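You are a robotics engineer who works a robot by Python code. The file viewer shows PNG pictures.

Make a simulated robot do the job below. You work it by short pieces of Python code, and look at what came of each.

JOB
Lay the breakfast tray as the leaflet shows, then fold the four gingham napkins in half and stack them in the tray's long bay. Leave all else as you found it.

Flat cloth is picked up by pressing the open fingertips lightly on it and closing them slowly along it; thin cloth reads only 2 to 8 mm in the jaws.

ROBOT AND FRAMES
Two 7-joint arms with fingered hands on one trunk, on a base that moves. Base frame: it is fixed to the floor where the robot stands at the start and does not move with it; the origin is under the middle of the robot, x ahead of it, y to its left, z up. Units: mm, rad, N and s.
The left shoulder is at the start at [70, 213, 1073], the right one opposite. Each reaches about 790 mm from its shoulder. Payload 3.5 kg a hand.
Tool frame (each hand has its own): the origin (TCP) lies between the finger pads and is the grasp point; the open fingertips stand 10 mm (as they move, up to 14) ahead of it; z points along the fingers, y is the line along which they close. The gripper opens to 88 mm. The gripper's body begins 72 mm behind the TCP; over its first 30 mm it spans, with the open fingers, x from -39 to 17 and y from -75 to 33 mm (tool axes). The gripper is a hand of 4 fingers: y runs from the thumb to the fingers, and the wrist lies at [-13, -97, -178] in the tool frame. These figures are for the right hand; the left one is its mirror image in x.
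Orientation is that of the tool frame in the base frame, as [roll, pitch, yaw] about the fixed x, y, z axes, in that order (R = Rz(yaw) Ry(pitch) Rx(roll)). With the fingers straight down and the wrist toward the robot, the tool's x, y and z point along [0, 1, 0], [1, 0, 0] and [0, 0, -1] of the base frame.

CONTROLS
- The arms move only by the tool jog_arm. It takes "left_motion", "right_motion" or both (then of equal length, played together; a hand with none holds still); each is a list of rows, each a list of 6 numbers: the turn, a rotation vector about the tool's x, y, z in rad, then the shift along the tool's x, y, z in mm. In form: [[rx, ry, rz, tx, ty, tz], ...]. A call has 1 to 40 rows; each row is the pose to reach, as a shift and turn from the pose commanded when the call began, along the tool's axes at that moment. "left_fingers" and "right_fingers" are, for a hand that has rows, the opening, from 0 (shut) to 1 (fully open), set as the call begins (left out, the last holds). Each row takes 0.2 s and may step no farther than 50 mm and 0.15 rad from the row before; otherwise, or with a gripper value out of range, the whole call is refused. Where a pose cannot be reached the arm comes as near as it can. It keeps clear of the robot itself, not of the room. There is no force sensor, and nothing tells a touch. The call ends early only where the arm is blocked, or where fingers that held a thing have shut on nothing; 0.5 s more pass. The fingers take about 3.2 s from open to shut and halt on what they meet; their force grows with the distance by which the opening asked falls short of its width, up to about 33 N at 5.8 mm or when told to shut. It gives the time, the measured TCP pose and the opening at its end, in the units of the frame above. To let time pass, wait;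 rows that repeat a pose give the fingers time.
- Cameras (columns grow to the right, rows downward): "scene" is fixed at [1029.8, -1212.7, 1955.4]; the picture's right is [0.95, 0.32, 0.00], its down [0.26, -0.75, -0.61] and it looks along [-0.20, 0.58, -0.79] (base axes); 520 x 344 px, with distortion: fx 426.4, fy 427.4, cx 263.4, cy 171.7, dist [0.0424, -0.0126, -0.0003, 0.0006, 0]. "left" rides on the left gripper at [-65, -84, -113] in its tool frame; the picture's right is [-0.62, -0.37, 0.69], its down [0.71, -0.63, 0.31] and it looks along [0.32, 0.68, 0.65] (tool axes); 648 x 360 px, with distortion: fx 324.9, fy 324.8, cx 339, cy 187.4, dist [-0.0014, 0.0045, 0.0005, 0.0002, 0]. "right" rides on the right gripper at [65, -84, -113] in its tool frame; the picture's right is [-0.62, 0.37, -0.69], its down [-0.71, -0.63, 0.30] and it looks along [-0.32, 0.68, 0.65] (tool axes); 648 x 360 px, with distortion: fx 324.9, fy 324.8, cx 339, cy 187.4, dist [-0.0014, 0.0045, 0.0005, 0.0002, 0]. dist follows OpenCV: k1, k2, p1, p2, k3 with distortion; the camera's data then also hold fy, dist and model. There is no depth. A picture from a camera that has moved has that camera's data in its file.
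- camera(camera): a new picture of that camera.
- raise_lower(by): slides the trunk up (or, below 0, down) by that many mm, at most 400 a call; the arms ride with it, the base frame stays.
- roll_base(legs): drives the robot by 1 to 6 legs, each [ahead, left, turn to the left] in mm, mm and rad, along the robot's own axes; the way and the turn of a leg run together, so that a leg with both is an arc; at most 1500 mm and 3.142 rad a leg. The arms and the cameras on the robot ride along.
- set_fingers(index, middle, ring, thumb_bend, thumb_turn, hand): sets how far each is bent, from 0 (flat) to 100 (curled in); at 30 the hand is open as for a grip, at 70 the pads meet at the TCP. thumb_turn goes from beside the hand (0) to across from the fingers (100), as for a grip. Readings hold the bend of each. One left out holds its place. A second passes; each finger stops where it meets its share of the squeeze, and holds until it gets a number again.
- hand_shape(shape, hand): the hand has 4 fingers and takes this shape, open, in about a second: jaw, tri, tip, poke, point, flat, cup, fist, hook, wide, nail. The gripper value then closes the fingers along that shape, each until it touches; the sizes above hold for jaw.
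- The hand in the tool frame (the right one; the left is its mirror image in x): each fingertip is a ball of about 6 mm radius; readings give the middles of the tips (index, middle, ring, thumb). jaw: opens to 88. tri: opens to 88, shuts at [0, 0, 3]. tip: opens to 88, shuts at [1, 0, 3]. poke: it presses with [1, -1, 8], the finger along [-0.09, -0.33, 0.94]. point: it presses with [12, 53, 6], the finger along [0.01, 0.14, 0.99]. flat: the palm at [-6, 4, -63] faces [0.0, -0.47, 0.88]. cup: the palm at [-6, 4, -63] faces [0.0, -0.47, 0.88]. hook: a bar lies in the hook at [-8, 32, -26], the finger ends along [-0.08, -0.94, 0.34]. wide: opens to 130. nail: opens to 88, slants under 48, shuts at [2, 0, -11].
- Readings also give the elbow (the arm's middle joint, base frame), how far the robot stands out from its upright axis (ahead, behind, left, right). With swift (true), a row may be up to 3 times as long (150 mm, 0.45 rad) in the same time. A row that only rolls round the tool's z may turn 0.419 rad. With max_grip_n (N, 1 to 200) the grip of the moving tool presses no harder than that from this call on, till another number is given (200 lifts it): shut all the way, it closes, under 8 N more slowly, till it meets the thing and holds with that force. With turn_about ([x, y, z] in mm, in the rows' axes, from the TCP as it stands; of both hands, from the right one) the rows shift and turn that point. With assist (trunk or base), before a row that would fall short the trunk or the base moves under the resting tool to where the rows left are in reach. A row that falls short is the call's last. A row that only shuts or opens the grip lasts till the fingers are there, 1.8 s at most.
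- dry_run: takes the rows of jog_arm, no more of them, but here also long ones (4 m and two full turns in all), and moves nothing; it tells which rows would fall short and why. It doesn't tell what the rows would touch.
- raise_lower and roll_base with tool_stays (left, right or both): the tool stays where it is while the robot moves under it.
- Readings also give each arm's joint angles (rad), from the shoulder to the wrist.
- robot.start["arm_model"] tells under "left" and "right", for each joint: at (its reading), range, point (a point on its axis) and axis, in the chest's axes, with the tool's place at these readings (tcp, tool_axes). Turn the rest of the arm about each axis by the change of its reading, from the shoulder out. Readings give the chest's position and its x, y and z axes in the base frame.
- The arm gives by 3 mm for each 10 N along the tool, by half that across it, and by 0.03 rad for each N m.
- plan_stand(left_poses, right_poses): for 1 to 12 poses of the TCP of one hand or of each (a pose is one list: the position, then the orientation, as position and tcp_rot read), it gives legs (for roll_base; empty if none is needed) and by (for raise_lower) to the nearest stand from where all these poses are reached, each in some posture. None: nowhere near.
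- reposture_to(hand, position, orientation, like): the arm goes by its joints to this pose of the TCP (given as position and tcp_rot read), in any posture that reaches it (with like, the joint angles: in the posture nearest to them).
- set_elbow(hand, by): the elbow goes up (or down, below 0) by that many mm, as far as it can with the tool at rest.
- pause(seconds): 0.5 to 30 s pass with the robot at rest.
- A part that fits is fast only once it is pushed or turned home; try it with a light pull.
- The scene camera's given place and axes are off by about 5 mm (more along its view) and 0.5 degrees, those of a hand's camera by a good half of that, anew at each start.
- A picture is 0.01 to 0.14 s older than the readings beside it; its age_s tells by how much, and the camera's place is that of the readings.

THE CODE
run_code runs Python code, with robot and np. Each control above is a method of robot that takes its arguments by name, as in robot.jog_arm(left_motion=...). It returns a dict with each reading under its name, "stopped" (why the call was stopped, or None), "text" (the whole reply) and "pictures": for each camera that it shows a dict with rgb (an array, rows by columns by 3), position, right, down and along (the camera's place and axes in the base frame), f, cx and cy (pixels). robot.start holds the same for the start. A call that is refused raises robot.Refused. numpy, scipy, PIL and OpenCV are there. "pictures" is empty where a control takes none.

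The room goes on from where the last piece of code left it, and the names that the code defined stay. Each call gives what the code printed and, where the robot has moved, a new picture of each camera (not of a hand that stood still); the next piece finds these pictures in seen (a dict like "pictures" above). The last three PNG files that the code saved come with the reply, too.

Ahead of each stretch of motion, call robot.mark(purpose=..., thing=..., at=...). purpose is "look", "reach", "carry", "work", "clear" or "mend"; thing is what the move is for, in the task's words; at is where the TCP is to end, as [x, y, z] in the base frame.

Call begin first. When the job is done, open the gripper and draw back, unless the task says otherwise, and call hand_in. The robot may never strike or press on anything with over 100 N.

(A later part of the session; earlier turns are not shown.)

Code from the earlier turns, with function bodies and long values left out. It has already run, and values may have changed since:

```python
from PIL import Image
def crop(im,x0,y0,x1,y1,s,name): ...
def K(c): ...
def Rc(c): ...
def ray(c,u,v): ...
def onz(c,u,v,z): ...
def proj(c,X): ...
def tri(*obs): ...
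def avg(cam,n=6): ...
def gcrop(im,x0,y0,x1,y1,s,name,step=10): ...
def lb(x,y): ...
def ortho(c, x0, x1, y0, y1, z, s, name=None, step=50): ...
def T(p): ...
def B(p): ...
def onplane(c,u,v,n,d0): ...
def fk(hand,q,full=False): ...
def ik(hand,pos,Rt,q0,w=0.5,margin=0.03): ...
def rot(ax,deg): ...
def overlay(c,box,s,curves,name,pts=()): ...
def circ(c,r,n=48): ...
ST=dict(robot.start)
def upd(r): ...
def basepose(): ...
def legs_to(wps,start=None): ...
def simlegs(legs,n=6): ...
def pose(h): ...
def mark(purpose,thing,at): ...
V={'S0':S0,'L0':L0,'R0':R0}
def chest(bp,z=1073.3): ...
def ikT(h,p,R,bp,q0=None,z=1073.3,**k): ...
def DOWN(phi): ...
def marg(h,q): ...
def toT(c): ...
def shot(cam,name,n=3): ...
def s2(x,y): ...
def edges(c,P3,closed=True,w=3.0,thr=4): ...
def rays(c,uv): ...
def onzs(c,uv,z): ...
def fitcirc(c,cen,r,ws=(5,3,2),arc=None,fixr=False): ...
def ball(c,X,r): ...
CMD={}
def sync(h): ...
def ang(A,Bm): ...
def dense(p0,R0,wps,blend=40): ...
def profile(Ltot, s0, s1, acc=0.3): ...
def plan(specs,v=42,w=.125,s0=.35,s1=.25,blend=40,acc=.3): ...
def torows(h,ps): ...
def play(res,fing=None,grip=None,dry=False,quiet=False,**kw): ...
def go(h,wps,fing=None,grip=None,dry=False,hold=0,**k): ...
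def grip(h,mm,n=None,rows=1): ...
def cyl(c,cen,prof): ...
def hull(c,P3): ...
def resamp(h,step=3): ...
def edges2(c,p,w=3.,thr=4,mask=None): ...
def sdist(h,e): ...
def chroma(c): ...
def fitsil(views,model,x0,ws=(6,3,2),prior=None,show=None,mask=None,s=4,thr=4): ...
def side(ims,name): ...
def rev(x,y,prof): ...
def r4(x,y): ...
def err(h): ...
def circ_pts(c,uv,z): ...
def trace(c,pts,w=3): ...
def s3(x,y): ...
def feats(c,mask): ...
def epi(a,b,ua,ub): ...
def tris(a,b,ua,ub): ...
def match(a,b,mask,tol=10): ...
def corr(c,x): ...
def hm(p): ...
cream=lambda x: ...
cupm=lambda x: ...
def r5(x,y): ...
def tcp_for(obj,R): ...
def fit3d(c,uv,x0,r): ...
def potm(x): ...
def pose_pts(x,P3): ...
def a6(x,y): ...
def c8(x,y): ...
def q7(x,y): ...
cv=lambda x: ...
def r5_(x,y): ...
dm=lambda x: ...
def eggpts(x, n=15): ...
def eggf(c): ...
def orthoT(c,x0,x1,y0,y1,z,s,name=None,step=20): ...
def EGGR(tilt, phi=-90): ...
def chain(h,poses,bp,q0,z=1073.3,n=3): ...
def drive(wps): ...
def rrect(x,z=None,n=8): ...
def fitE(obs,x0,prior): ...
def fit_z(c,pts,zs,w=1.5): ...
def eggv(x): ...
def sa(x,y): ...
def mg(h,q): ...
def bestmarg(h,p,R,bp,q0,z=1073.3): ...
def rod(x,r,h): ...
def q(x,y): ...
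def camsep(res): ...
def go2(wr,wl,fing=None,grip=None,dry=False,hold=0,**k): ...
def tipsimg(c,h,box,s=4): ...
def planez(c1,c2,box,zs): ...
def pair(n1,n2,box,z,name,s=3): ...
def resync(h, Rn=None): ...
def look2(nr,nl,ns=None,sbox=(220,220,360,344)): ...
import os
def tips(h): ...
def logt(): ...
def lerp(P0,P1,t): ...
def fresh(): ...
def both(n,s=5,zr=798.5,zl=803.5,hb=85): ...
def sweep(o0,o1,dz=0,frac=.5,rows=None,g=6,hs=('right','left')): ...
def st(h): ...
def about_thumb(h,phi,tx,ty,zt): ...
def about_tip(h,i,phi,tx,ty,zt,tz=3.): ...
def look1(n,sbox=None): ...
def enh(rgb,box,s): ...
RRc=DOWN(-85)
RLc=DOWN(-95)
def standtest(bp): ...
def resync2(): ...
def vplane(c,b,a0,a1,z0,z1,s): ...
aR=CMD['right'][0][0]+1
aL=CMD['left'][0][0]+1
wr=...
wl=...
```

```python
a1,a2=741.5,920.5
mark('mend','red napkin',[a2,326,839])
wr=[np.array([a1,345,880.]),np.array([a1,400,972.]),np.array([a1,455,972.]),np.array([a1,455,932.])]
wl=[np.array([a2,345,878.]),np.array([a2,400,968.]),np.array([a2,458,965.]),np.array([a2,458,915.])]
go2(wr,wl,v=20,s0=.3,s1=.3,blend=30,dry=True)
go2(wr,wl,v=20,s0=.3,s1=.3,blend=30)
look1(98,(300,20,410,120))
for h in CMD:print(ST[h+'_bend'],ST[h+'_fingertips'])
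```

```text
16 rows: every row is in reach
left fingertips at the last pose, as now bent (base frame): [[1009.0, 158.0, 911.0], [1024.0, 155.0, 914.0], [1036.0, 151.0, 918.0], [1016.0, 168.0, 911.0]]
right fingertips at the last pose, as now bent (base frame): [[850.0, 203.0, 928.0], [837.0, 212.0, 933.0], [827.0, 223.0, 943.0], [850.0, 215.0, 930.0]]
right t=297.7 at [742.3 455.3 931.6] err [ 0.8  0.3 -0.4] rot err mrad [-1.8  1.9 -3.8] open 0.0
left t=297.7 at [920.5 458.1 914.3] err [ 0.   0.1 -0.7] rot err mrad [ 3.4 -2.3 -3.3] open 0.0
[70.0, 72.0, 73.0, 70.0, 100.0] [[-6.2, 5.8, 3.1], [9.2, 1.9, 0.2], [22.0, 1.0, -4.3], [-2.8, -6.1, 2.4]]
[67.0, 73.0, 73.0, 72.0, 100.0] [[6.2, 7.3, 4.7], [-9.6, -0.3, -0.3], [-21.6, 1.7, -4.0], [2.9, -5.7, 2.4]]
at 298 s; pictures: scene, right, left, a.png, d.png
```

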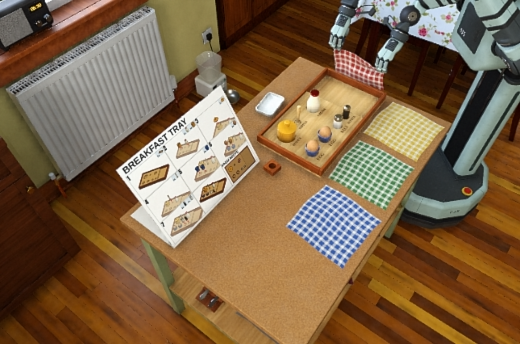

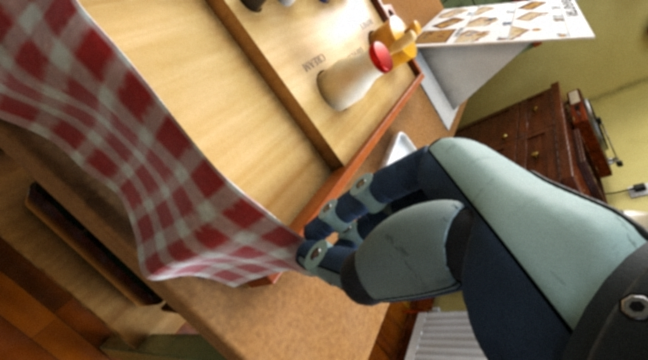

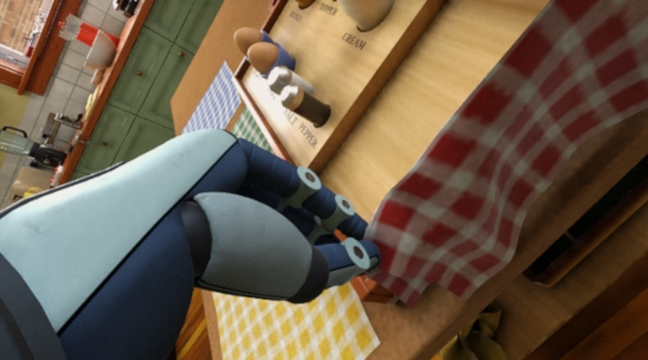

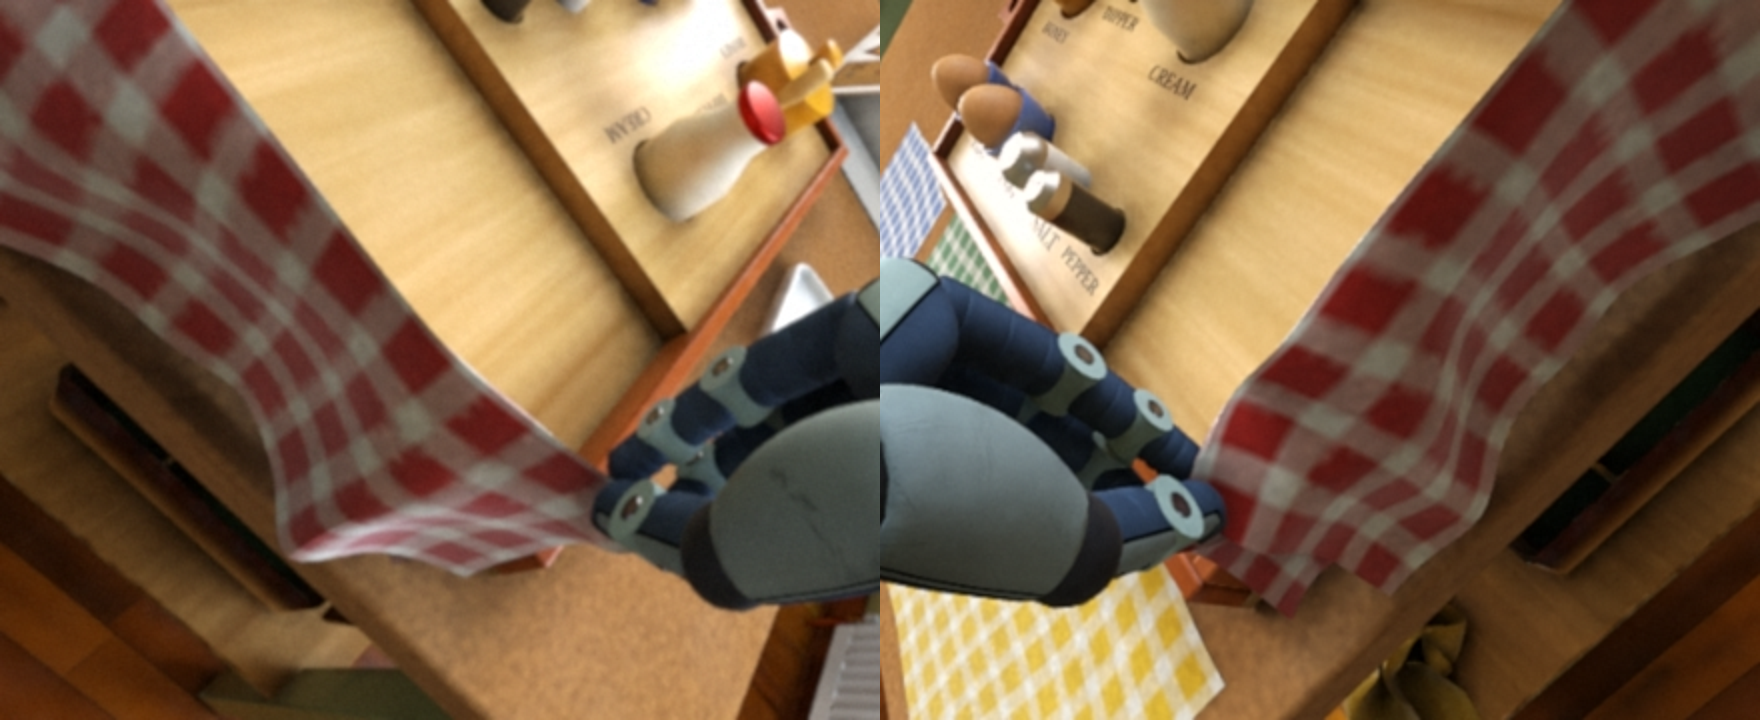

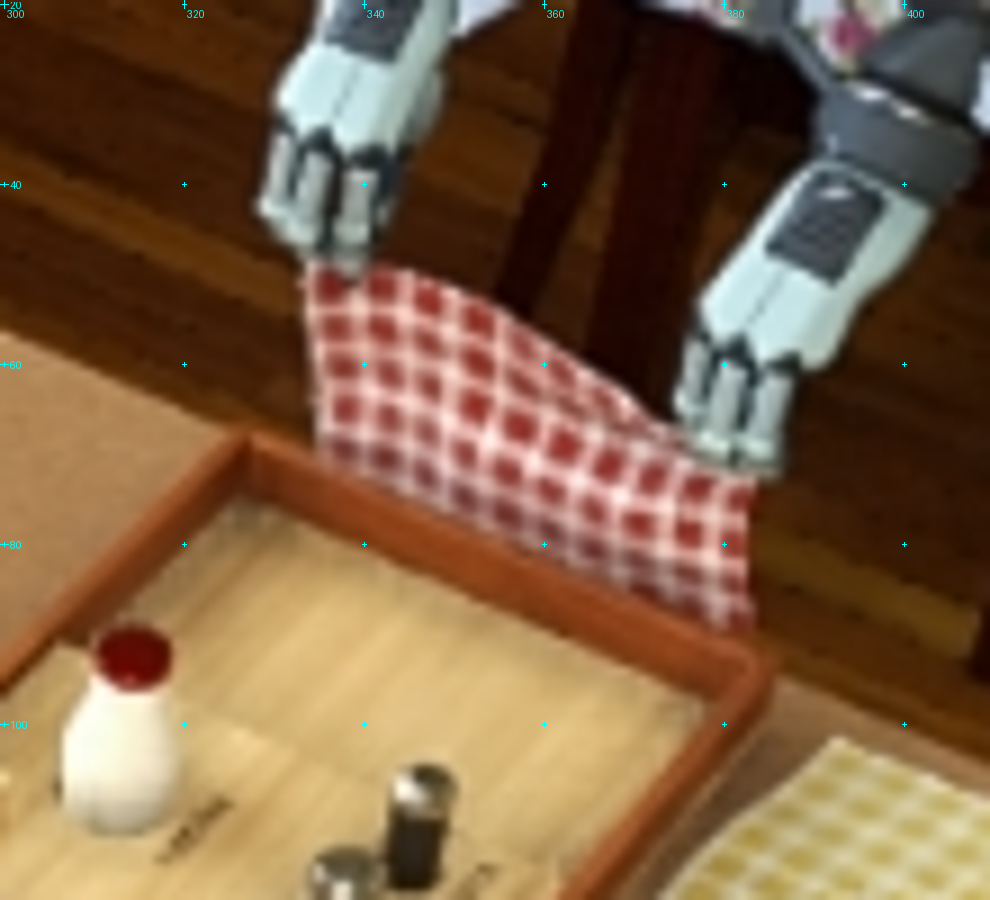

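```python
wr=[np.array([a1,425,903.]),np.array([a1+1,390,875.]),np.array([a1+2,350,853.]),np.array([a1+3,308,845.])]
wl=[np.array([a2,428,888.]),np.array([a2+1,396,866.]),np.array([a2+2,362,848.]),np.array([a2+3,327,838.])]
mark('carry','red napkin',wl[-1])
go2(wr,wl,v=11,s0=.4,s1=.3,blend=15)
def bayview(n,zr=812,zl=818):
    look1(n,(300,40,400,120))
    orthoT(V['R%d'%n],700,990,260,450,zr,3,'t1.png',20);orthoT(V['L%d'%n],700,990,260,450,zl,3,'t2.png',20);side([Image.open('t1.png'),Image.open('t2.png')],'b.png');os.remove('t1.png');os.remove('t2.png')
bayview(99)
```

```text
right t=302.4 at [745.1 307.9 845.3] err [ 0.6 -0.1  0.3] rot err mrad [-1.6 -0.1 -3.8] open 0.0
left t=302.4 at [923.7 327.4 836.9] err [ 0.2  0.4 -1.1] rot err mrad [ 4.4 -2.4 -3.3] open 0.0
at 303 s; pictures: scene, right, left, a.png, d.png, b.png
```

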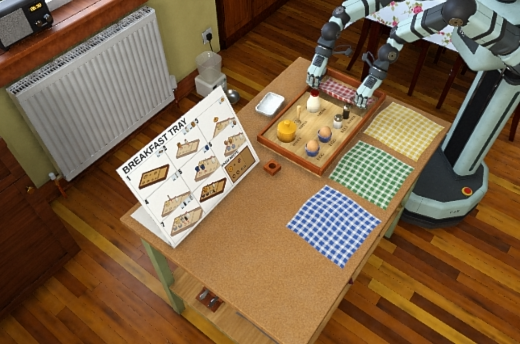

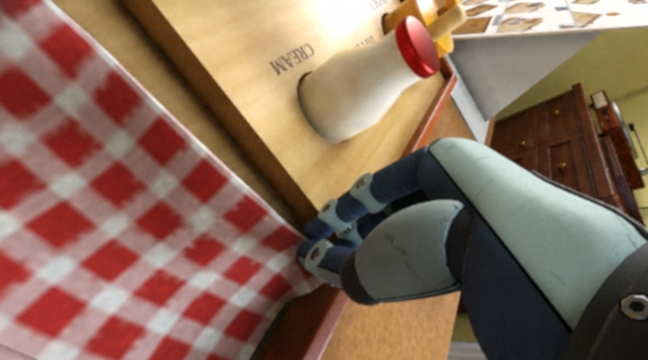

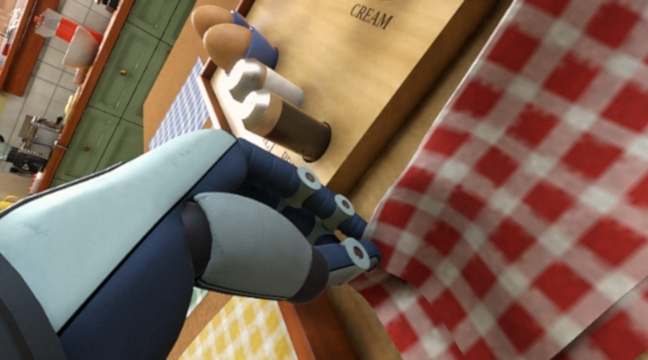

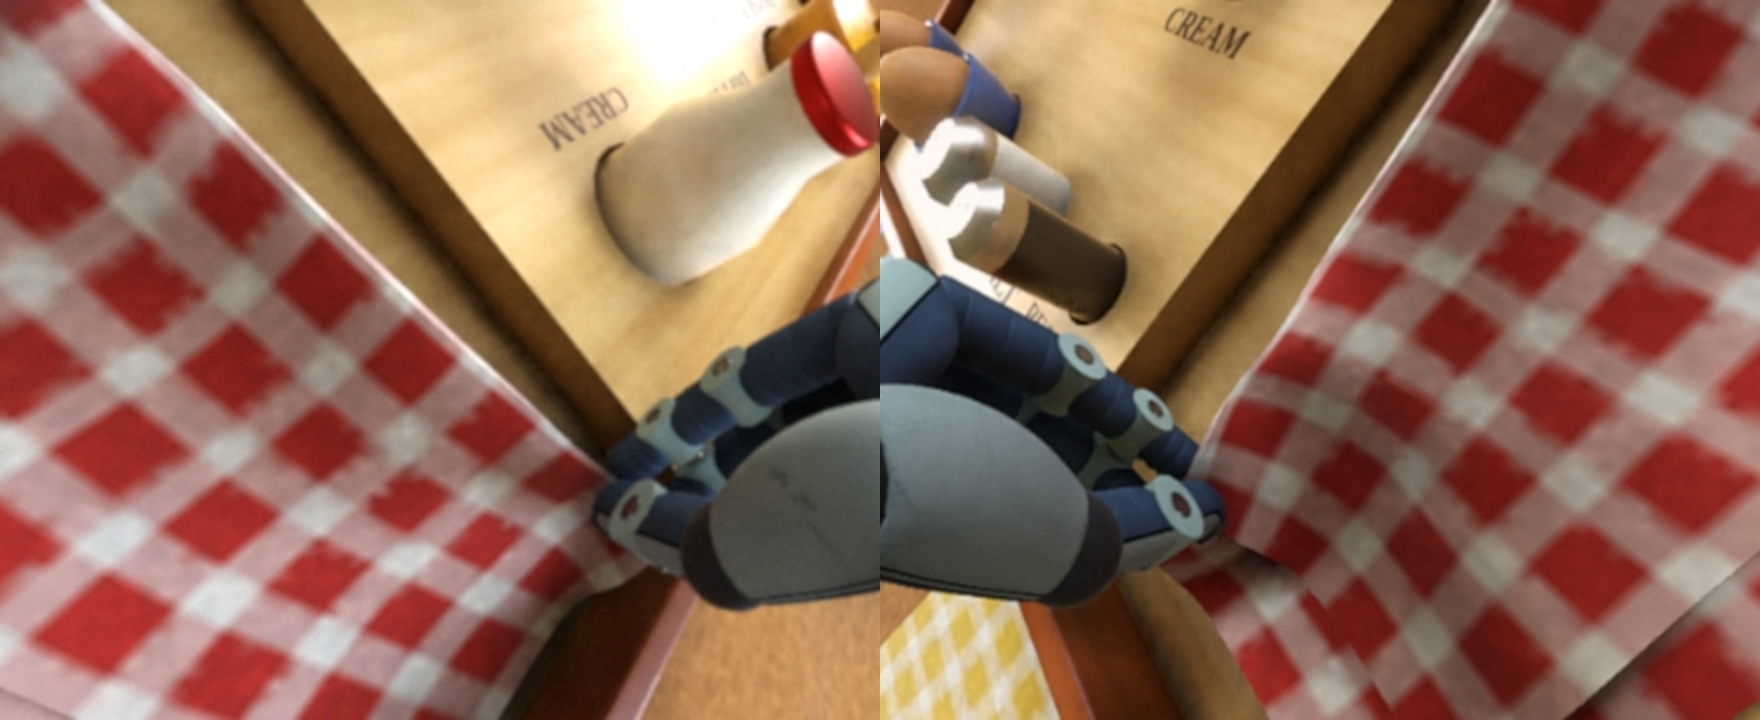

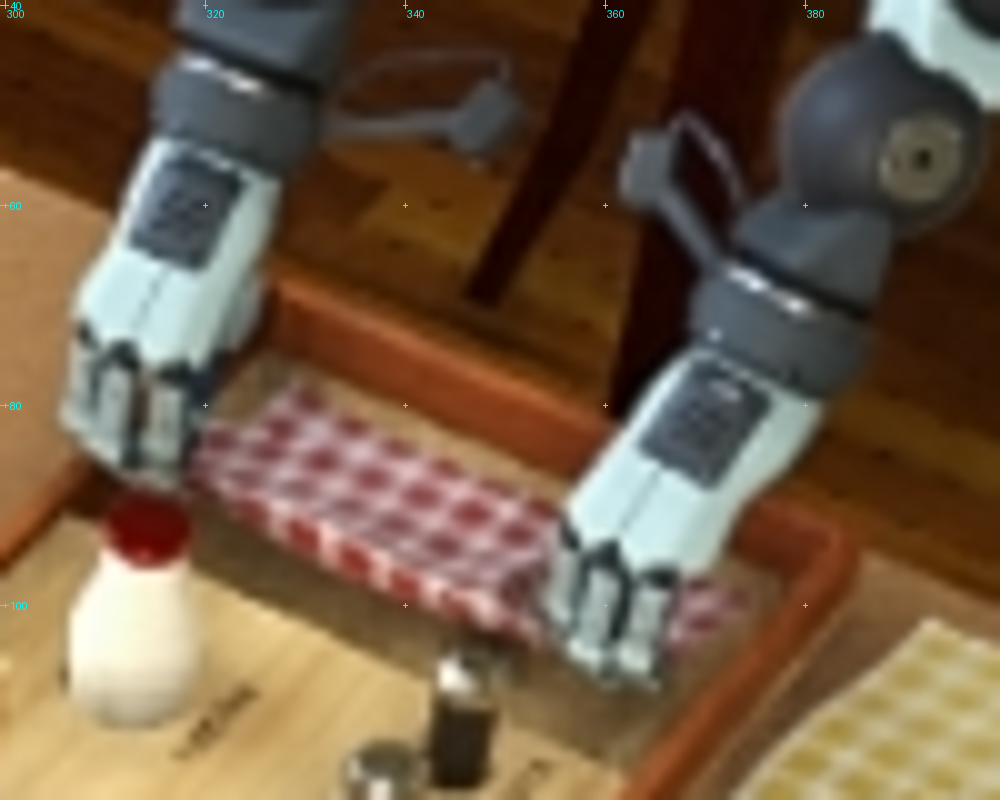

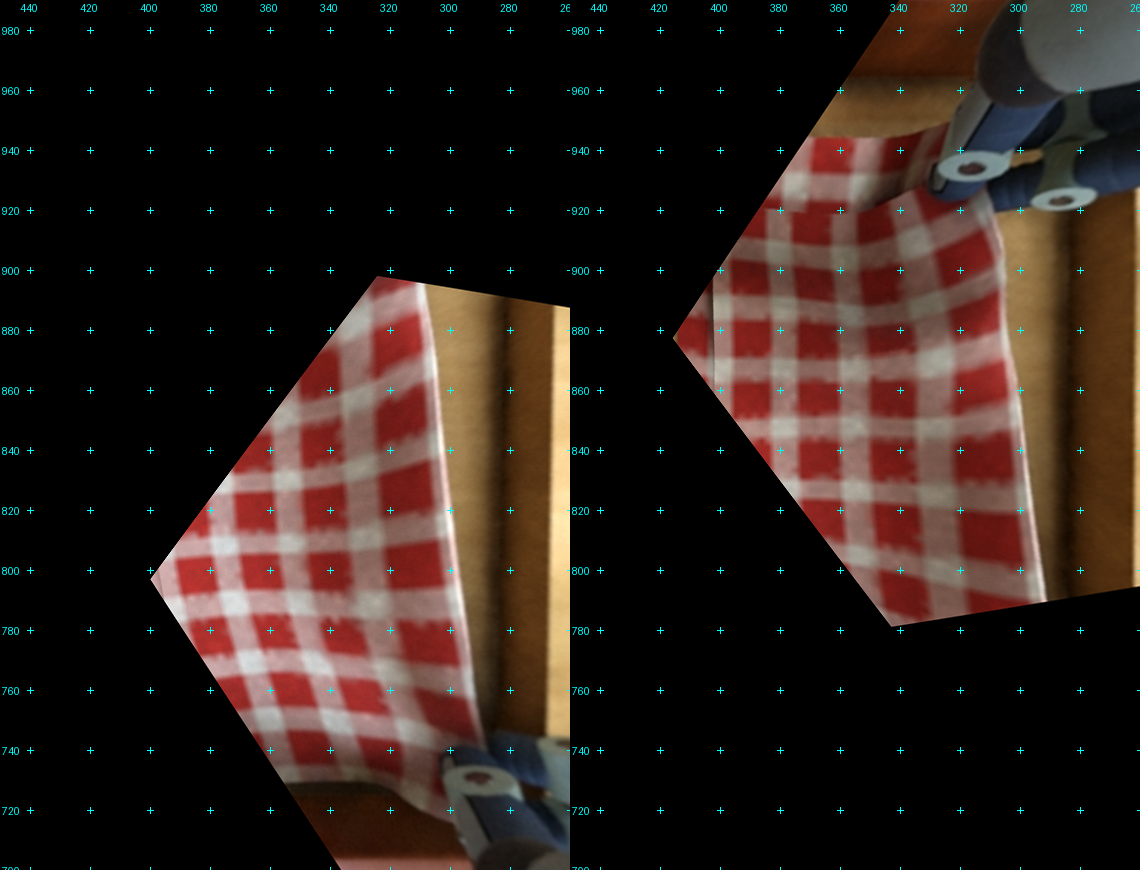

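```python
mark('clear','red napkin',[935,390,900])
play({'right':[(CMD['right'][0]+[0,0,d],RRc) for d in(1,2,3)],'left':[(CMD['left'][0]+[0,d,d/2],RLc) for d in(1,2,3)]},22,12)
wr=[CMD['right'][0]+[0,8,40],np.array([762,385,905.])];wl=[CMD['left'][0]+[0,8,42],np.array([935,385,905.])]
go2(wr,wl,v=24,s0=.4,s1=.3,blend=25)
bayview(100)
```

```text
right t=304.1 at [745.  307.9 847.5] err [ 0.5 -0.1 -0.5] rot err mrad [-1.6 -0.1 -1.8] open 22.2
left t=304.1 at [924.1 330.1 838.3] err [ 0.6  0.1 -1.2] rot err mrad [ 4.4 -2.4 -3.3] open 22.6
right t=306.7 at [763.1 384.9 904.1] err [ 1.1 -0.1 -0.9] rot err mrad [-0.6 -0.1 -1.8] open 22.2
left t=306.7 at [935.5 384.6 903.8] err [ 0.5 -0.4 -1.2] rot err mrad [ 4.4 -2.4 -1.3] open 22.6
at 307 s; pictures: scene, right, left, a.png, d.png, b.png
```

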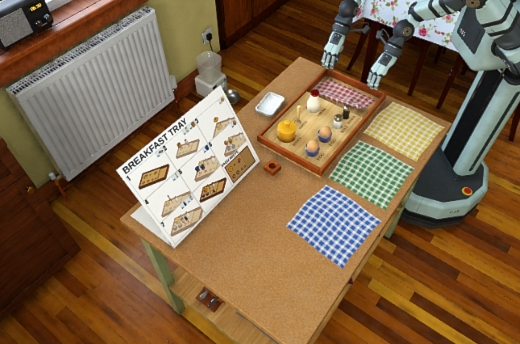

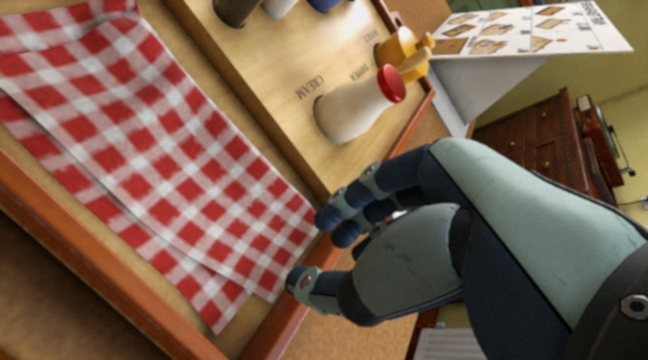

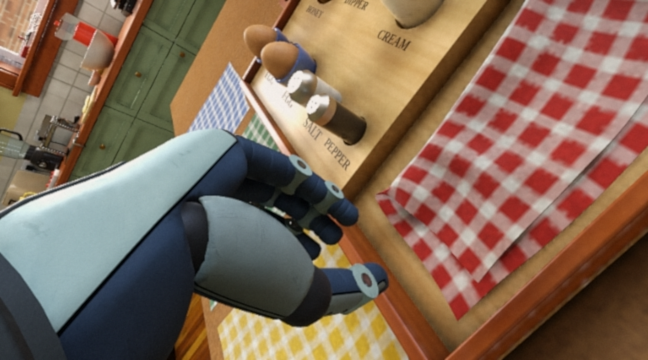

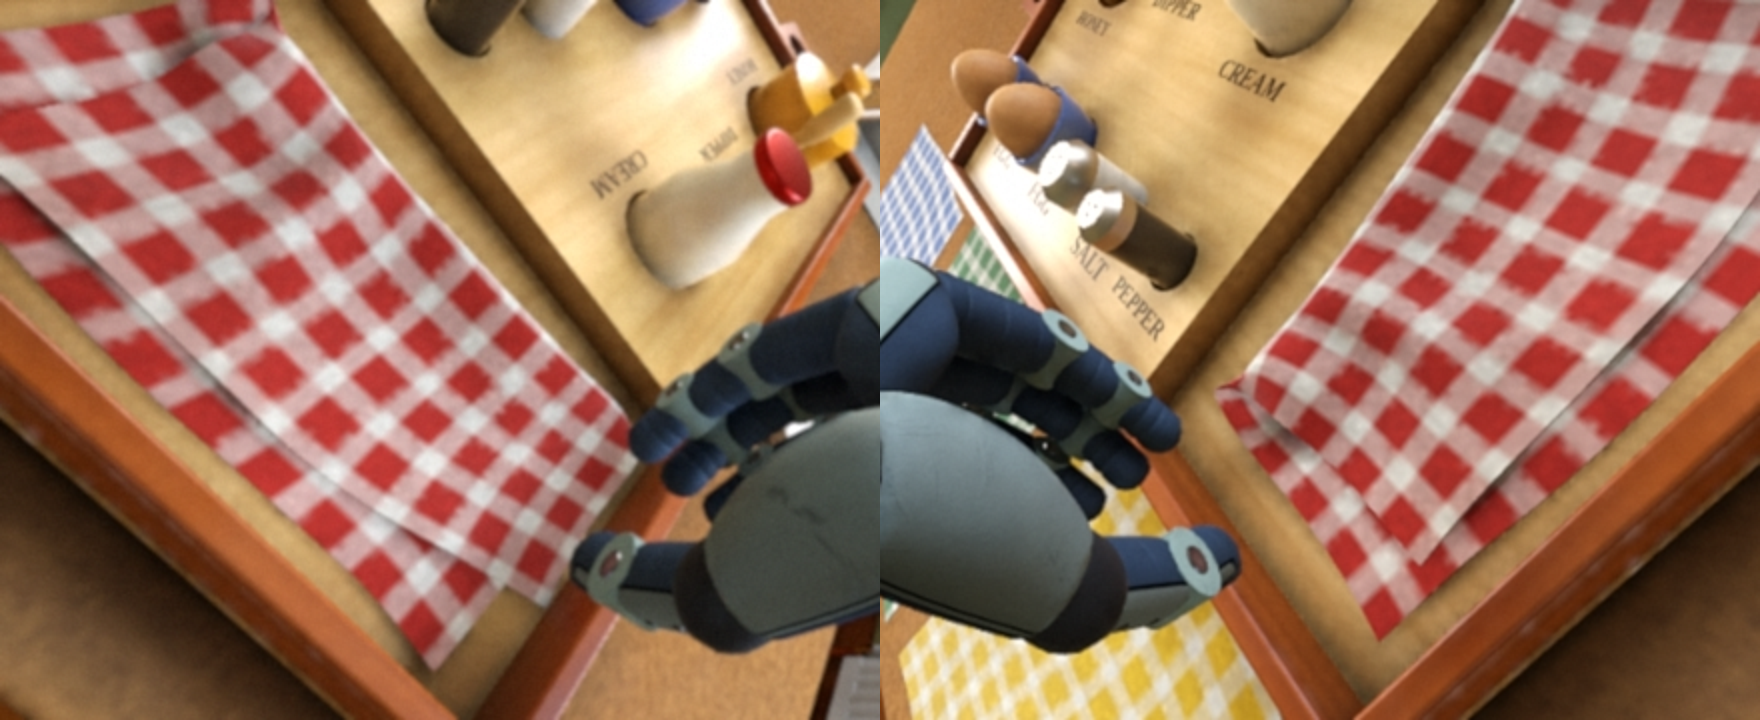

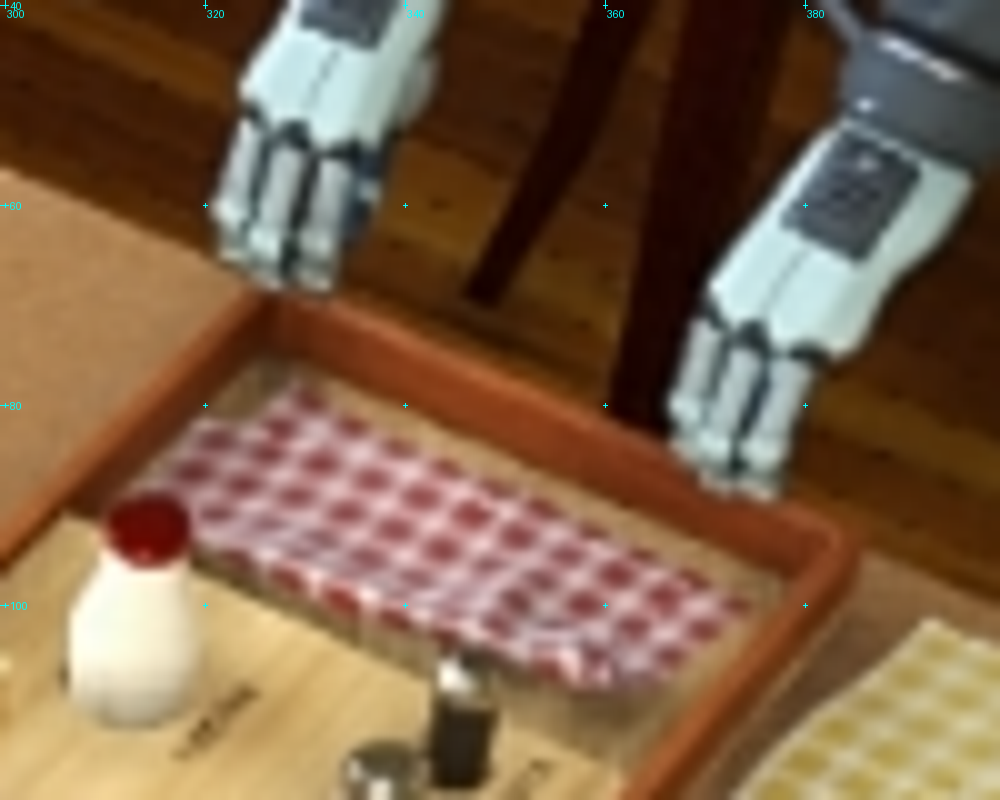

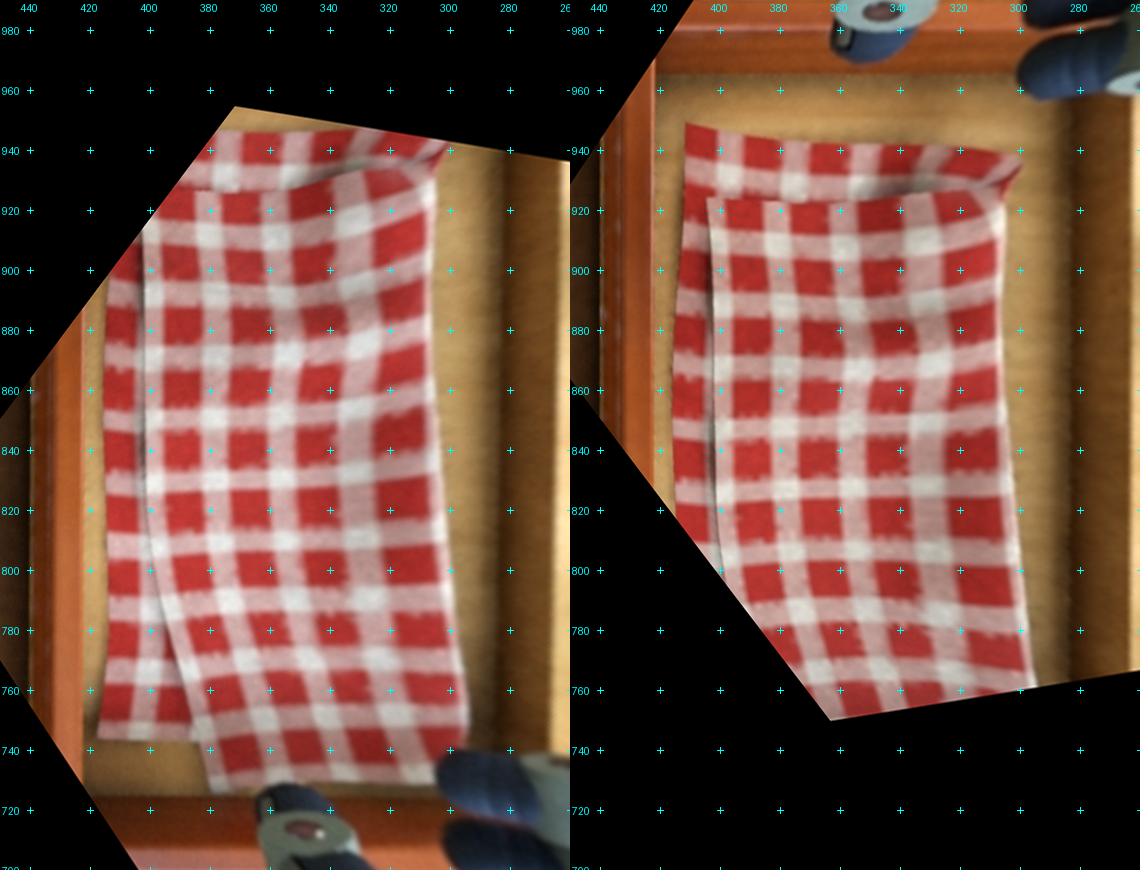

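```python
RR3=DOWN(-80)@rot('x',12)@rot('y',1.5);RL3=DOWN(-100)@rot('x',12)@rot('y',-1.5)
FR=np.array([-2,17,3.2]);FL=np.array([2,17,3.2])
def tp(t,R,f): return np.array(t,float)-R@f
pR=tp([756,346,821],RR3,FR);pL=tp([900,372,822],RL3,FL)
print(pR,pL,[(pR+RR3@np.array(t)) for t in([5,17,3],[-9,17,3],[-23,17,0],[0,-17,3])])
mark('work','red napkin',pL)
wr=[(pR+[0,0,30],RR3),(pR,RR3)];wl=[(pL+[0,0,30],RL3),(pL,RL3)]
go2(wr,wl,v=20,s0=.4,s1=.15,blend=20,dry=True)
go2(wr,wl,v=20,s0=.4,s1=.15,blend=20,grip=30);st('right');st('left')
look1(101)
```

```text
[755.1 362.  827.7] [900.9 388.  828.7] [array([762.9, 347.1, 821.4]), array([749.1, 344.8, 821. ]), array([735.3, 341.8, 823.6]), array([752.2, 379. , 828.3])]
7 rows: every row is in reach
left fingertips at the last pose, as now bent (base frame): [[965.0, 88.0, 821.0], [977.0, 82.0, 821.0], [989.0, 75.0, 823.0], [985.0, 116.0, 828.0]]
right fingertips at the last pose, as now bent (base frame): [[833.0, 102.0, 821.0], [819.0, 104.0, 821.0], [805.0, 105.0, 823.0], [832.0, 136.0, 828.0]]
right t=308.6 at [755.6 361.8 827.3] err [ 0.4 -0.2 -0.4] rot err mrad [-3.8 -1.  -6.8] open 22.2
left t=308.6 at [901.5 388.6 827.2] err [ 0.6  0.5 -1.5] rot err mrad [ 1.8 -1.9 -1.5] open 22.6
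right bend [61.0, 60.0, 60.0, 61.0, 100.0] z 827.3 err [ 0.4 -0.2 -0.4] rot [-3.8 -1.  -6.8] tipsz [821.4 820.8 823.2 828.8] tips b [347.7 344.2 341.1 379.2]
left bend [60.0, 60.0, 60.0, 60.0, 100.0] z 827.2 err [ 0.6  0.5 -1.5] rot [ 1.8 -1.9 -1.5] tipsz [820.4 820.6 823.3 828.3] tips b [373.8 371.1 368.1 406.2]
at 309 s; pictures: scene, right, left, a.png
```

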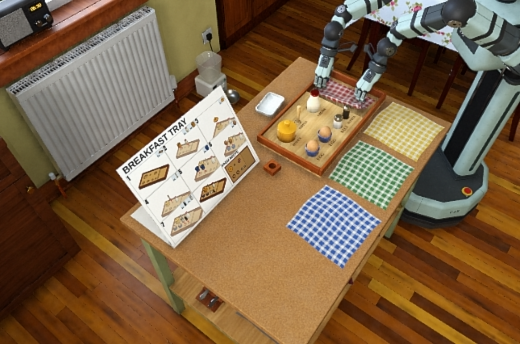

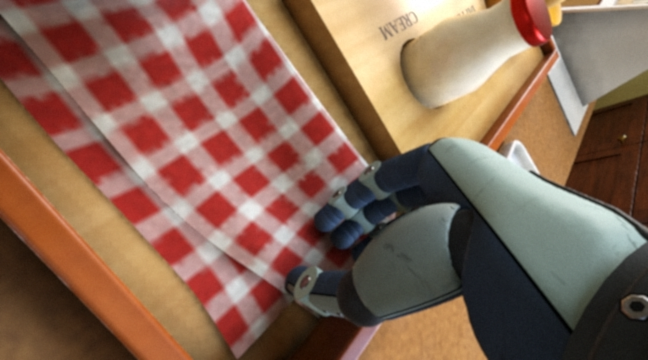

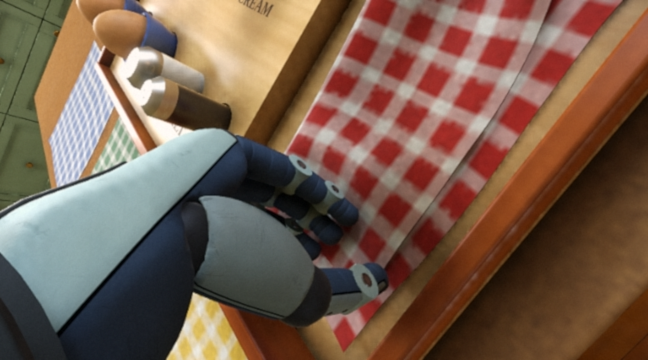

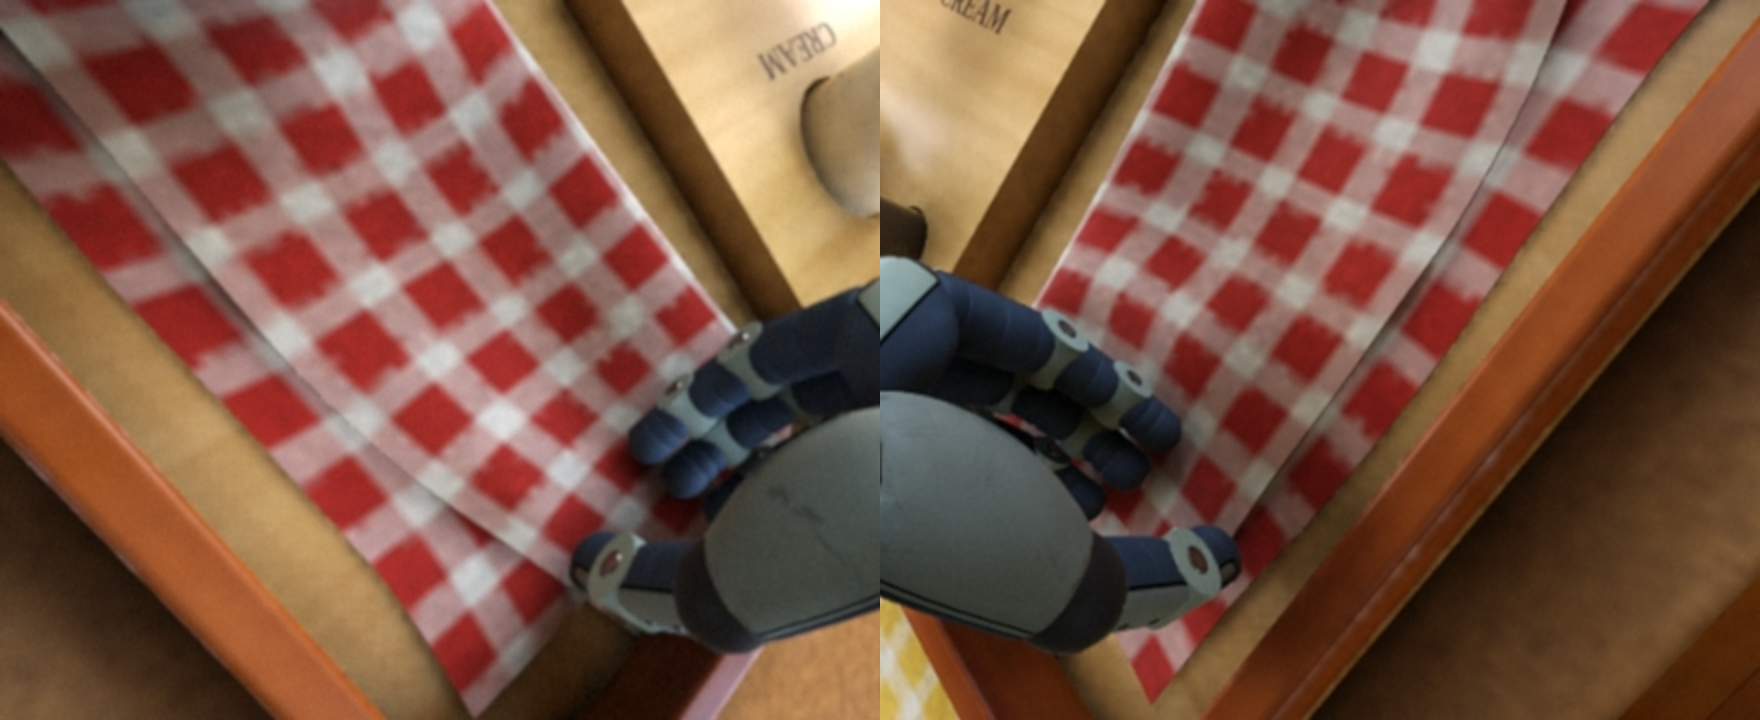

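```python
print(planez(V['R100'],V['R101'],(770,820,350,385),np.arange(795,825,.5)))
print(planez(V['R100'],V['R101'],(750,790,398,414),np.arange(795,825,.5)))
print(planez(V['L100'],V['L101'],(840,885,355,395),np.arange(795,825,.5)))
```

```text
[[795.   99.8   2.2  -2.1   0.3]
 [795.5  99.8   2.1  -2.1   0.4]
 [796.   99.8   2.   -2.    0.4]
 [796.5  99.8   2.   -2.    0.4]
 [797.   99.7   1.9  -1.9   0.4]
 [797.5  99.7   1.8  -1.8   0.4]
 [798.   99.8   1.7  -1.8   0.5]
 [798.5  99.8   1.7  -1.7   0.5]
 [799.   99.8   1.6  -1.7   0.5]
 [799.5  99.8   1.5  -1.6   0.5]
 [800.   99.8   1.4  -1.6   0.5]
 [800.5  99.8   1.3  -1.5   0.6]
 [801.   99.7   1.3  -1.5   0.6]
 [801.5  99.8   1.2  -1.4   0.6]
 [802.   99.8   1.1  -1.3   0.6]
 [802.5  99.8   1.   -1.3   0.6]
 [803.   99.8   0.9  -1.2   0.7]
 [803.5  99.8   0.8  -1.2   0.7]
 [804.   99.8   0.8  -1.1   0.7]
 [804.5  99.7   0.7  -1.1   0.7]
 [805.   99.7   0.6  -1.    0.7]
 [805.5  99.8   0.5  -1.    0.8]
 [806.   99.8   0.4  -0.9   0.8]
 [806.5  99.8   0.3  -0.9   0.8]
 [807.   99.8   0.2  -0.8   0.8]
 [807.5  99.8   0.1  -0.8   0.8]
 [808.   99.7  -0.   -0.7   0.9]
 [808.5  99.7  -0.1  -0.7   0.9]
 [809.   99.8  -0.2  -0.6   0.9]
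 [809.5  99.8  -0.3  -0.6   0.9]
 [810.   99.8  -0.5  -0.5   0.9]
 [810.5  99.8  -0.6  -0.5   1. ]
 [811.   99.8  -0.7  -0.4   1. ]
 [811.5  99.8  -0.9  -0.4   1. ]
 [812.   99.6  -1.   -0.4   1. ]
 [812.5  99.7  -1.2  -0.3   1. ]
 [813.   99.7  -1.3  -0.3   1. ]
 [813.5  99.7  -1.4  -0.3   1. ]
 [814.   99.7  -1.6  -0.2   1.1]
 [814.5  99.8  -1.7  -0.2   1.1]
 [815.   99.8  -1.8  -0.2   1.1]
 [815.5  99.8  -2.   -0.1   1.1]
 [816.   99.8  -2.1  -0.1   1.1]
 [816.5  99.8  -2.2  -0.1   1.1]
 [817.   99.8  -2.3  -0.    1.2]
 [817.5  99.8  -2.5   0.    1.2]
 [818.   99.8  -2.6   0.    1.2]
 [818.5  99.8  -2.7   0.1   1.2]
 [819.   99.8  -2.8   0.1   1.2]
 [819.5  99.8  -2.9   0.1   1.2]
 [820.   99.8  -3.    0.2   1.2]
 [820.5  99.8  -3.1   0.2   1.3]
 [821.   99.8  -3.3   0.2   1.3]
 [821.5  99.8  -3.4   0.3   1.3]
 [822.   99.8  -3.6   0.3   1.3]
 [822.5  99.8  -3.7   0.3   1.3]
 [823.   99.8  -3.8   0.3   1.3]
 [823.5  99.8  -3.9   0.4   1.3]
 [824.   99.8  -4.1   0.4   1.4]
 [824.5  99.8  -4.2   0.4   1.4]]
[[795.   99.4   1.7  -2.6   0.8]
 [795.5  99.5   1.6  -2.5   0.8]
 [796.   99.7   1.6  -2.4   0.8]
 [796.5  99.7   1.6  -2.4   0.8]
 [797.   99.7   1.6  -2.3   0.8]
 [797.5  99.8   1.6  -2.2   0.8]
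 [798.   99.5   1.3  -2.1   0.7]
 [798.5  99.6   1.3  -2.    0.7]
 [799.   99.7   1.3  -1.9   0.7]
 [799.5  99.8   1.3  -1.8   0.7]
 [800.   99.8   1.2  -1.7   0.7]
 [800.5  99.4   0.9  -1.6   0.7]
 [801.   99.6   1.   -1.5   0.7]
 [801.5  99.7   1.   -1.5   0.7]
 [802.   99.7   1.   -1.4   0.7]
 [802.5  99.7   0.9  -1.3   0.7]
 [803.   99.7   0.9  -1.2   0.7]
 [803.5  99.4   0.6  -1.1   0.7]
 [804.   99.6   0.7  -1.    0.7]
 [804.5  99.7   0.6  -0.9   0.7]
 [805.   99.8   0.5  -0.8   0.7]
 [805.5  99.8   0.5  -0.8   0.7]
 [806.   99.6   0.3  -0.7   0.7]
 [806.5  99.6   0.2  -0.6   0.7]
 [807.   99.8   0.2  -0.5   0.7]
 [807.5  99.9   0.1  -0.4   0.7]
 [808.   99.9   0.1  -0.3   0.7]
 [808.5  99.9   0.   -0.3   0.7]
 [809.   99.7   0.1  -0.2   0.7]
 [809.5  99.7  -0.   -0.1   0.6]
 [810.   99.8  -0.1  -0.    0.6]
 [810.5  99.8  -0.3   0.1   0.6]
 [811.   99.8  -0.6   0.1   0.6]
 [811.5  99.7  -0.9   0.2   0.6]
 [812.   99.7  -1.2   0.3   0.6]
 [812.5  99.8  -1.3   0.4   0.6]
 [813.   99.8  -1.6   0.5   0.6]
 [813.5  99.8  -1.7   0.6   0.6]
 [814.   99.9  -1.9   0.6   0.6]
 [814.5  99.9  -2.    0.7   0.6]
 [815.   99.8  -2.2   0.8   0.6]
 [815.5  99.8  -2.5   0.9   0.6]
 [816.   99.7  -2.7   0.9   0.6]
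 [816.5  99.7  -2.9   1.    0.6]
 [817.   99.8  -3.1   1.1   0.6]
 [817.5  99.8  -3.1   1.2   0.6]
 [818.   99.8  -3.3   1.2   0.6]
 [818.5  99.8  -3.5   1.3   0.6]
 [819.   99.8  -3.7   1.4   0.6]
 [819.5  99.8  -3.8   1.4   0.6]
 [820.   99.7  -4.    1.5   0.6]
 [820.5  99.7  -4.2   1.6   0.5]
 [821.   99.6  -4.4   1.6   0.5]
 [821.5  99.9  -4.3   1.7   0.5]
 [822.   99.9  -4.4   1.8   0.5]
 [822.5  99.8  -4.5   1.8   0.5]
 [823.   99.8  -4.6   1.9   0.5]
 [823.5  99.8  -4.8   2.    0.5]
 [824.   99.7  -4.9   2.    0.4]
 [824.5  99.7  -5.1   2.1   0.4]]
[[795.   99.8   4.1   1.7  -3.2]
 [795.5  99.8   4.    1.6  -3.1]
 [796.   99.7   3.9   1.6  -3.1]
 [796.5  99.7   3.9   1.6  -3. ]
 [797.   99.7   3.8   1.6  -2.9]
 [797.5  99.7   3.7   1.5  -2.8]
 [798.   99.7   3.7   1.5  -2.8]
 [798.5  99.6   3.6   1.5  -2.7]
 [799.   99.6   3.6   1.4  -2.6]
 [799.5  99.7   3.5   1.4  -2.5]
 [800.   99.7   3.4   1.4  -2.5]
 [800.5  99.7   3.4   1.4  -2.4]
 [801.   99.7   3.3   1.3  -2.3]
 [801.5  99.7   3.3   1.3  -2.2]
 [802.   99.7   3.2   1.3  -2.1]
 [802.5  99.7   3.1   1.2  -2.1]
 [803.   99.7   3.1   1.2  -2. ]
 [803.5  99.7   3.    1.2  -1.9]
 [804.   99.7   3.    1.2  -1.8]
 [804.5  99.6   2.9   1.1  -1.8]
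 [805.   99.6   2.8   1.1  -1.7]
 [805.5  99.7   2.7   1.   -1.6]
 [806.   99.7   2.7   1.   -1.5]
 [806.5  99.7   2.6   1.   -1.5]
 [807.   99.7   2.5   0.9  -1.4]
 [807.5  99.6   2.5   0.9  -1.3]
 [808.   99.6   2.4   0.9  -1.2]
 [808.5  99.6   2.3   0.8  -1.2]
 [809.   99.6   2.3   0.8  -1.1]
 [809.5  99.6   2.2   0.7  -1. ]
 [810.   99.6   2.1   0.7  -0.9]
 [810.5  99.6   2.    0.7  -0.9]
 [811.   99.6   1.9   0.6  -0.8]
 [811.5  99.6   1.8   0.6  -0.7]
 [812.   99.6   1.8   0.6  -0.6]
 [812.5  99.5   1.7   0.5  -0.6]
 [813.   99.5   1.6   0.5  -0.5]
 [813.5  99.5   1.5   0.4  -0.4]
 [814.   99.5   1.4   0.4  -0.3]
 [814.5  99.5   1.3   0.4  -0.2]
 [815.   99.6   1.3   0.3  -0.2]
 [815.5  99.5   1.2   0.3  -0.1]
 [816.   99.5   1.1   0.2  -0. ]
 [816.5  99.5   1.    0.2   0.1]
 [817.   99.6   0.9   0.1   0.2]
 [817.5  99.6   0.8   0.1   0.2]
 [818.   99.6   0.6   0.1   0.3]
 [818.5  99.6   0.5   0.    0.4]
 [819.   99.6   0.4  -0.    0.5]
 [819.5  99.6   0.2  -0.1   0.5]
 [820.   99.6   0.1  -0.1   0.6]
 [820.5  99.6   0.   -0.2   0.7]
 [821.   99.6  -0.1  -0.2   0.8]
 [821.5  99.6  -0.2  -0.3   0.8]
 [822.   99.6  -0.3  -0.3   0.9]
 [822.5  99.6  -0.4  -0.4   1. ]
 [823.   99.6  -0.5  -0.4   1.1]
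 [823.5  99.7  -0.6  -0.5   1.2]
 [824.   99.6  -0.7  -0.5   1.2]
 [824.5  99.6  -0.9  -0.6   1.3]]
at 309 s; pictures: none, as the robot has not moved
```

```python
def touch(e0,first,step=.9,target=1.0,n=6):
    # lower each hand until its height error has grown by target mm over the free-air value e0
    dz=dict(first)
    for i in range(n):
        play({h:[(CMD[h][0]-[0,0,dz[h]],CMD[h][1])] for h in dz},quiet=True)
        load={h:err(h)[2]-e0[h] for h in dz};print({h:(round(pose(h)[0][2],1),round(load[h],1)) for h in dz})
        dz={h:(step if load[h]<.35 else max(target-load[h],0)) for h in dz}
        if all(d<.3 for d in dz.values()):break
touch({'right':-.5,'left':-1.3},{'right':3.6,'left':1.8});st('right');st('left')
```

```text
{'right': (np.float64(823.3), np.float64(-0.3)), 'left': (np.float64(825.7), np.float64(0.1))}
{'right': (np.float64(822.4), np.float64(-0.3)), 'left': (np.float64(824.9), np.float64(0.2))}
{'right': (np.float64(822.0), np.float64(0.2)), 'left': (np.float64(824.0), np.float64(0.2))}
{'right': (np.float64(821.0), np.float64(0.1)), 'left': (np.float64(823.3), np.float64(0.4))}
{'right': (np.float64(821.2), np.float64(1.2)), 'left': (np.float64(822.8), np.float64(0.5))}
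{'right': (np.float64(821.2), np.float64(1.2)), 'left': (np.float64(822.3), np.float64(0.5))}
right bend [60.0, 60.0, 60.0, 61.0, 100.0] z 821.2 err [ 0.7 -0.3  0.7] rot [-5.1  0.8 -6.8] tipsz [815.2 814.4 817.2 822.7] tips b [347.7 344.3 341.  379.1]
left bend [61.0, 60.0, 60.0, 60.0, 100.0] z 822.3 err [ 0.6  0.3 -0.8] rot [ 1.8 -1.9 -1.5] tipsz [816.5 815.7 818.4 823.4] tips b [374.8 370.9 367.8 406. ]
at 313 s; pictures: scene, right, left
```

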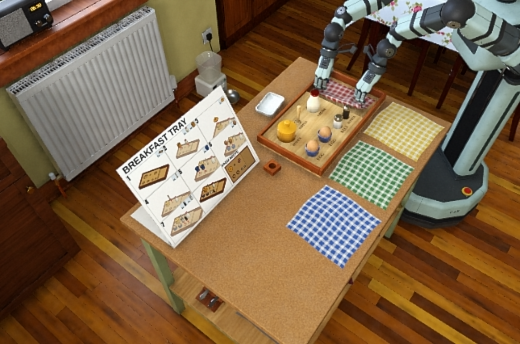

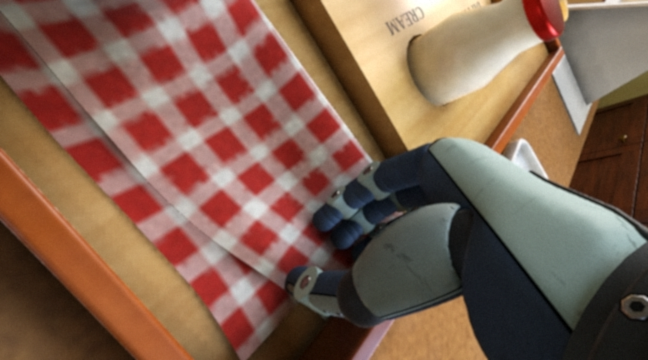

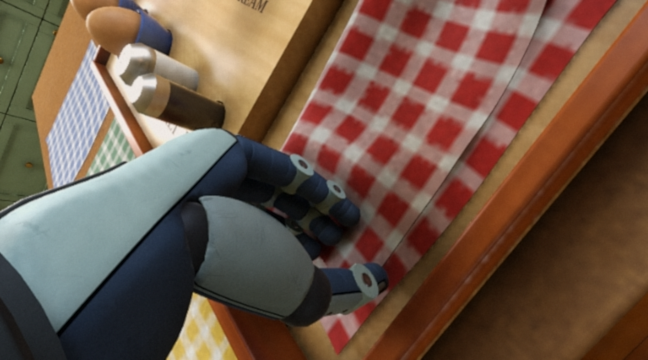

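```python
def slide(d,v=1.3,hs=('right','left')):
    n=int(np.ceil(max(np.linalg.norm(d[h]) for h in d)/v))
    return play({h:[(CMD[h][0]+np.array(d[h])*(i+1)/n,CMD[h][1]) for i in range(n)] for h in d})
CMDs=dict(CMD)
play({'right':[(CMD['right'][0]+[0,0,1.7],CMD['right'][1])]},quiet=True)
mark('work','red napkin',CMD['left'][0]+[22,6,0])
slide({'right':[4.5,10,0],'left':[7,2,0]})
def bay2(n,zr=809,zl=817):
    cr=shot('right','R%d'%n,1);cl=shot('left','L%d'%n,1)
    orthoT(cr,710,880,280,440,zr,5,'t1.png',20);orthoT(cl,810,980,280,440,zl,5,'t2.png',20);side([Image.open('t1.png'),Image.open('t2.png')],'b.png');os.remove('t1.png');os.remove('t2.png')
orthoT(V['R101'],710,880,280,440,809,5,'t1.png',20);orthoT(V['L101'],810,980,280,440,817,5,'t2.png',20);side([Image.open('t1.png'),Image.open('t2.png')],'a.png')
bay2(102)
```

```text
right t=315.7 at [760.7 372.6 821.9] err [ 1.1  0.5 -0.3] rot err mrad [-4.1  0.9 -6.8] open 21.6
left t=315.7 at [907.7 390.5 822.2] err [-0.2  0.5 -0.9] rot err mrad [ 0.1  0.4 -1.5] open 21.9
at 316 s; pictures: scene, right, left, a.png, b.png
```

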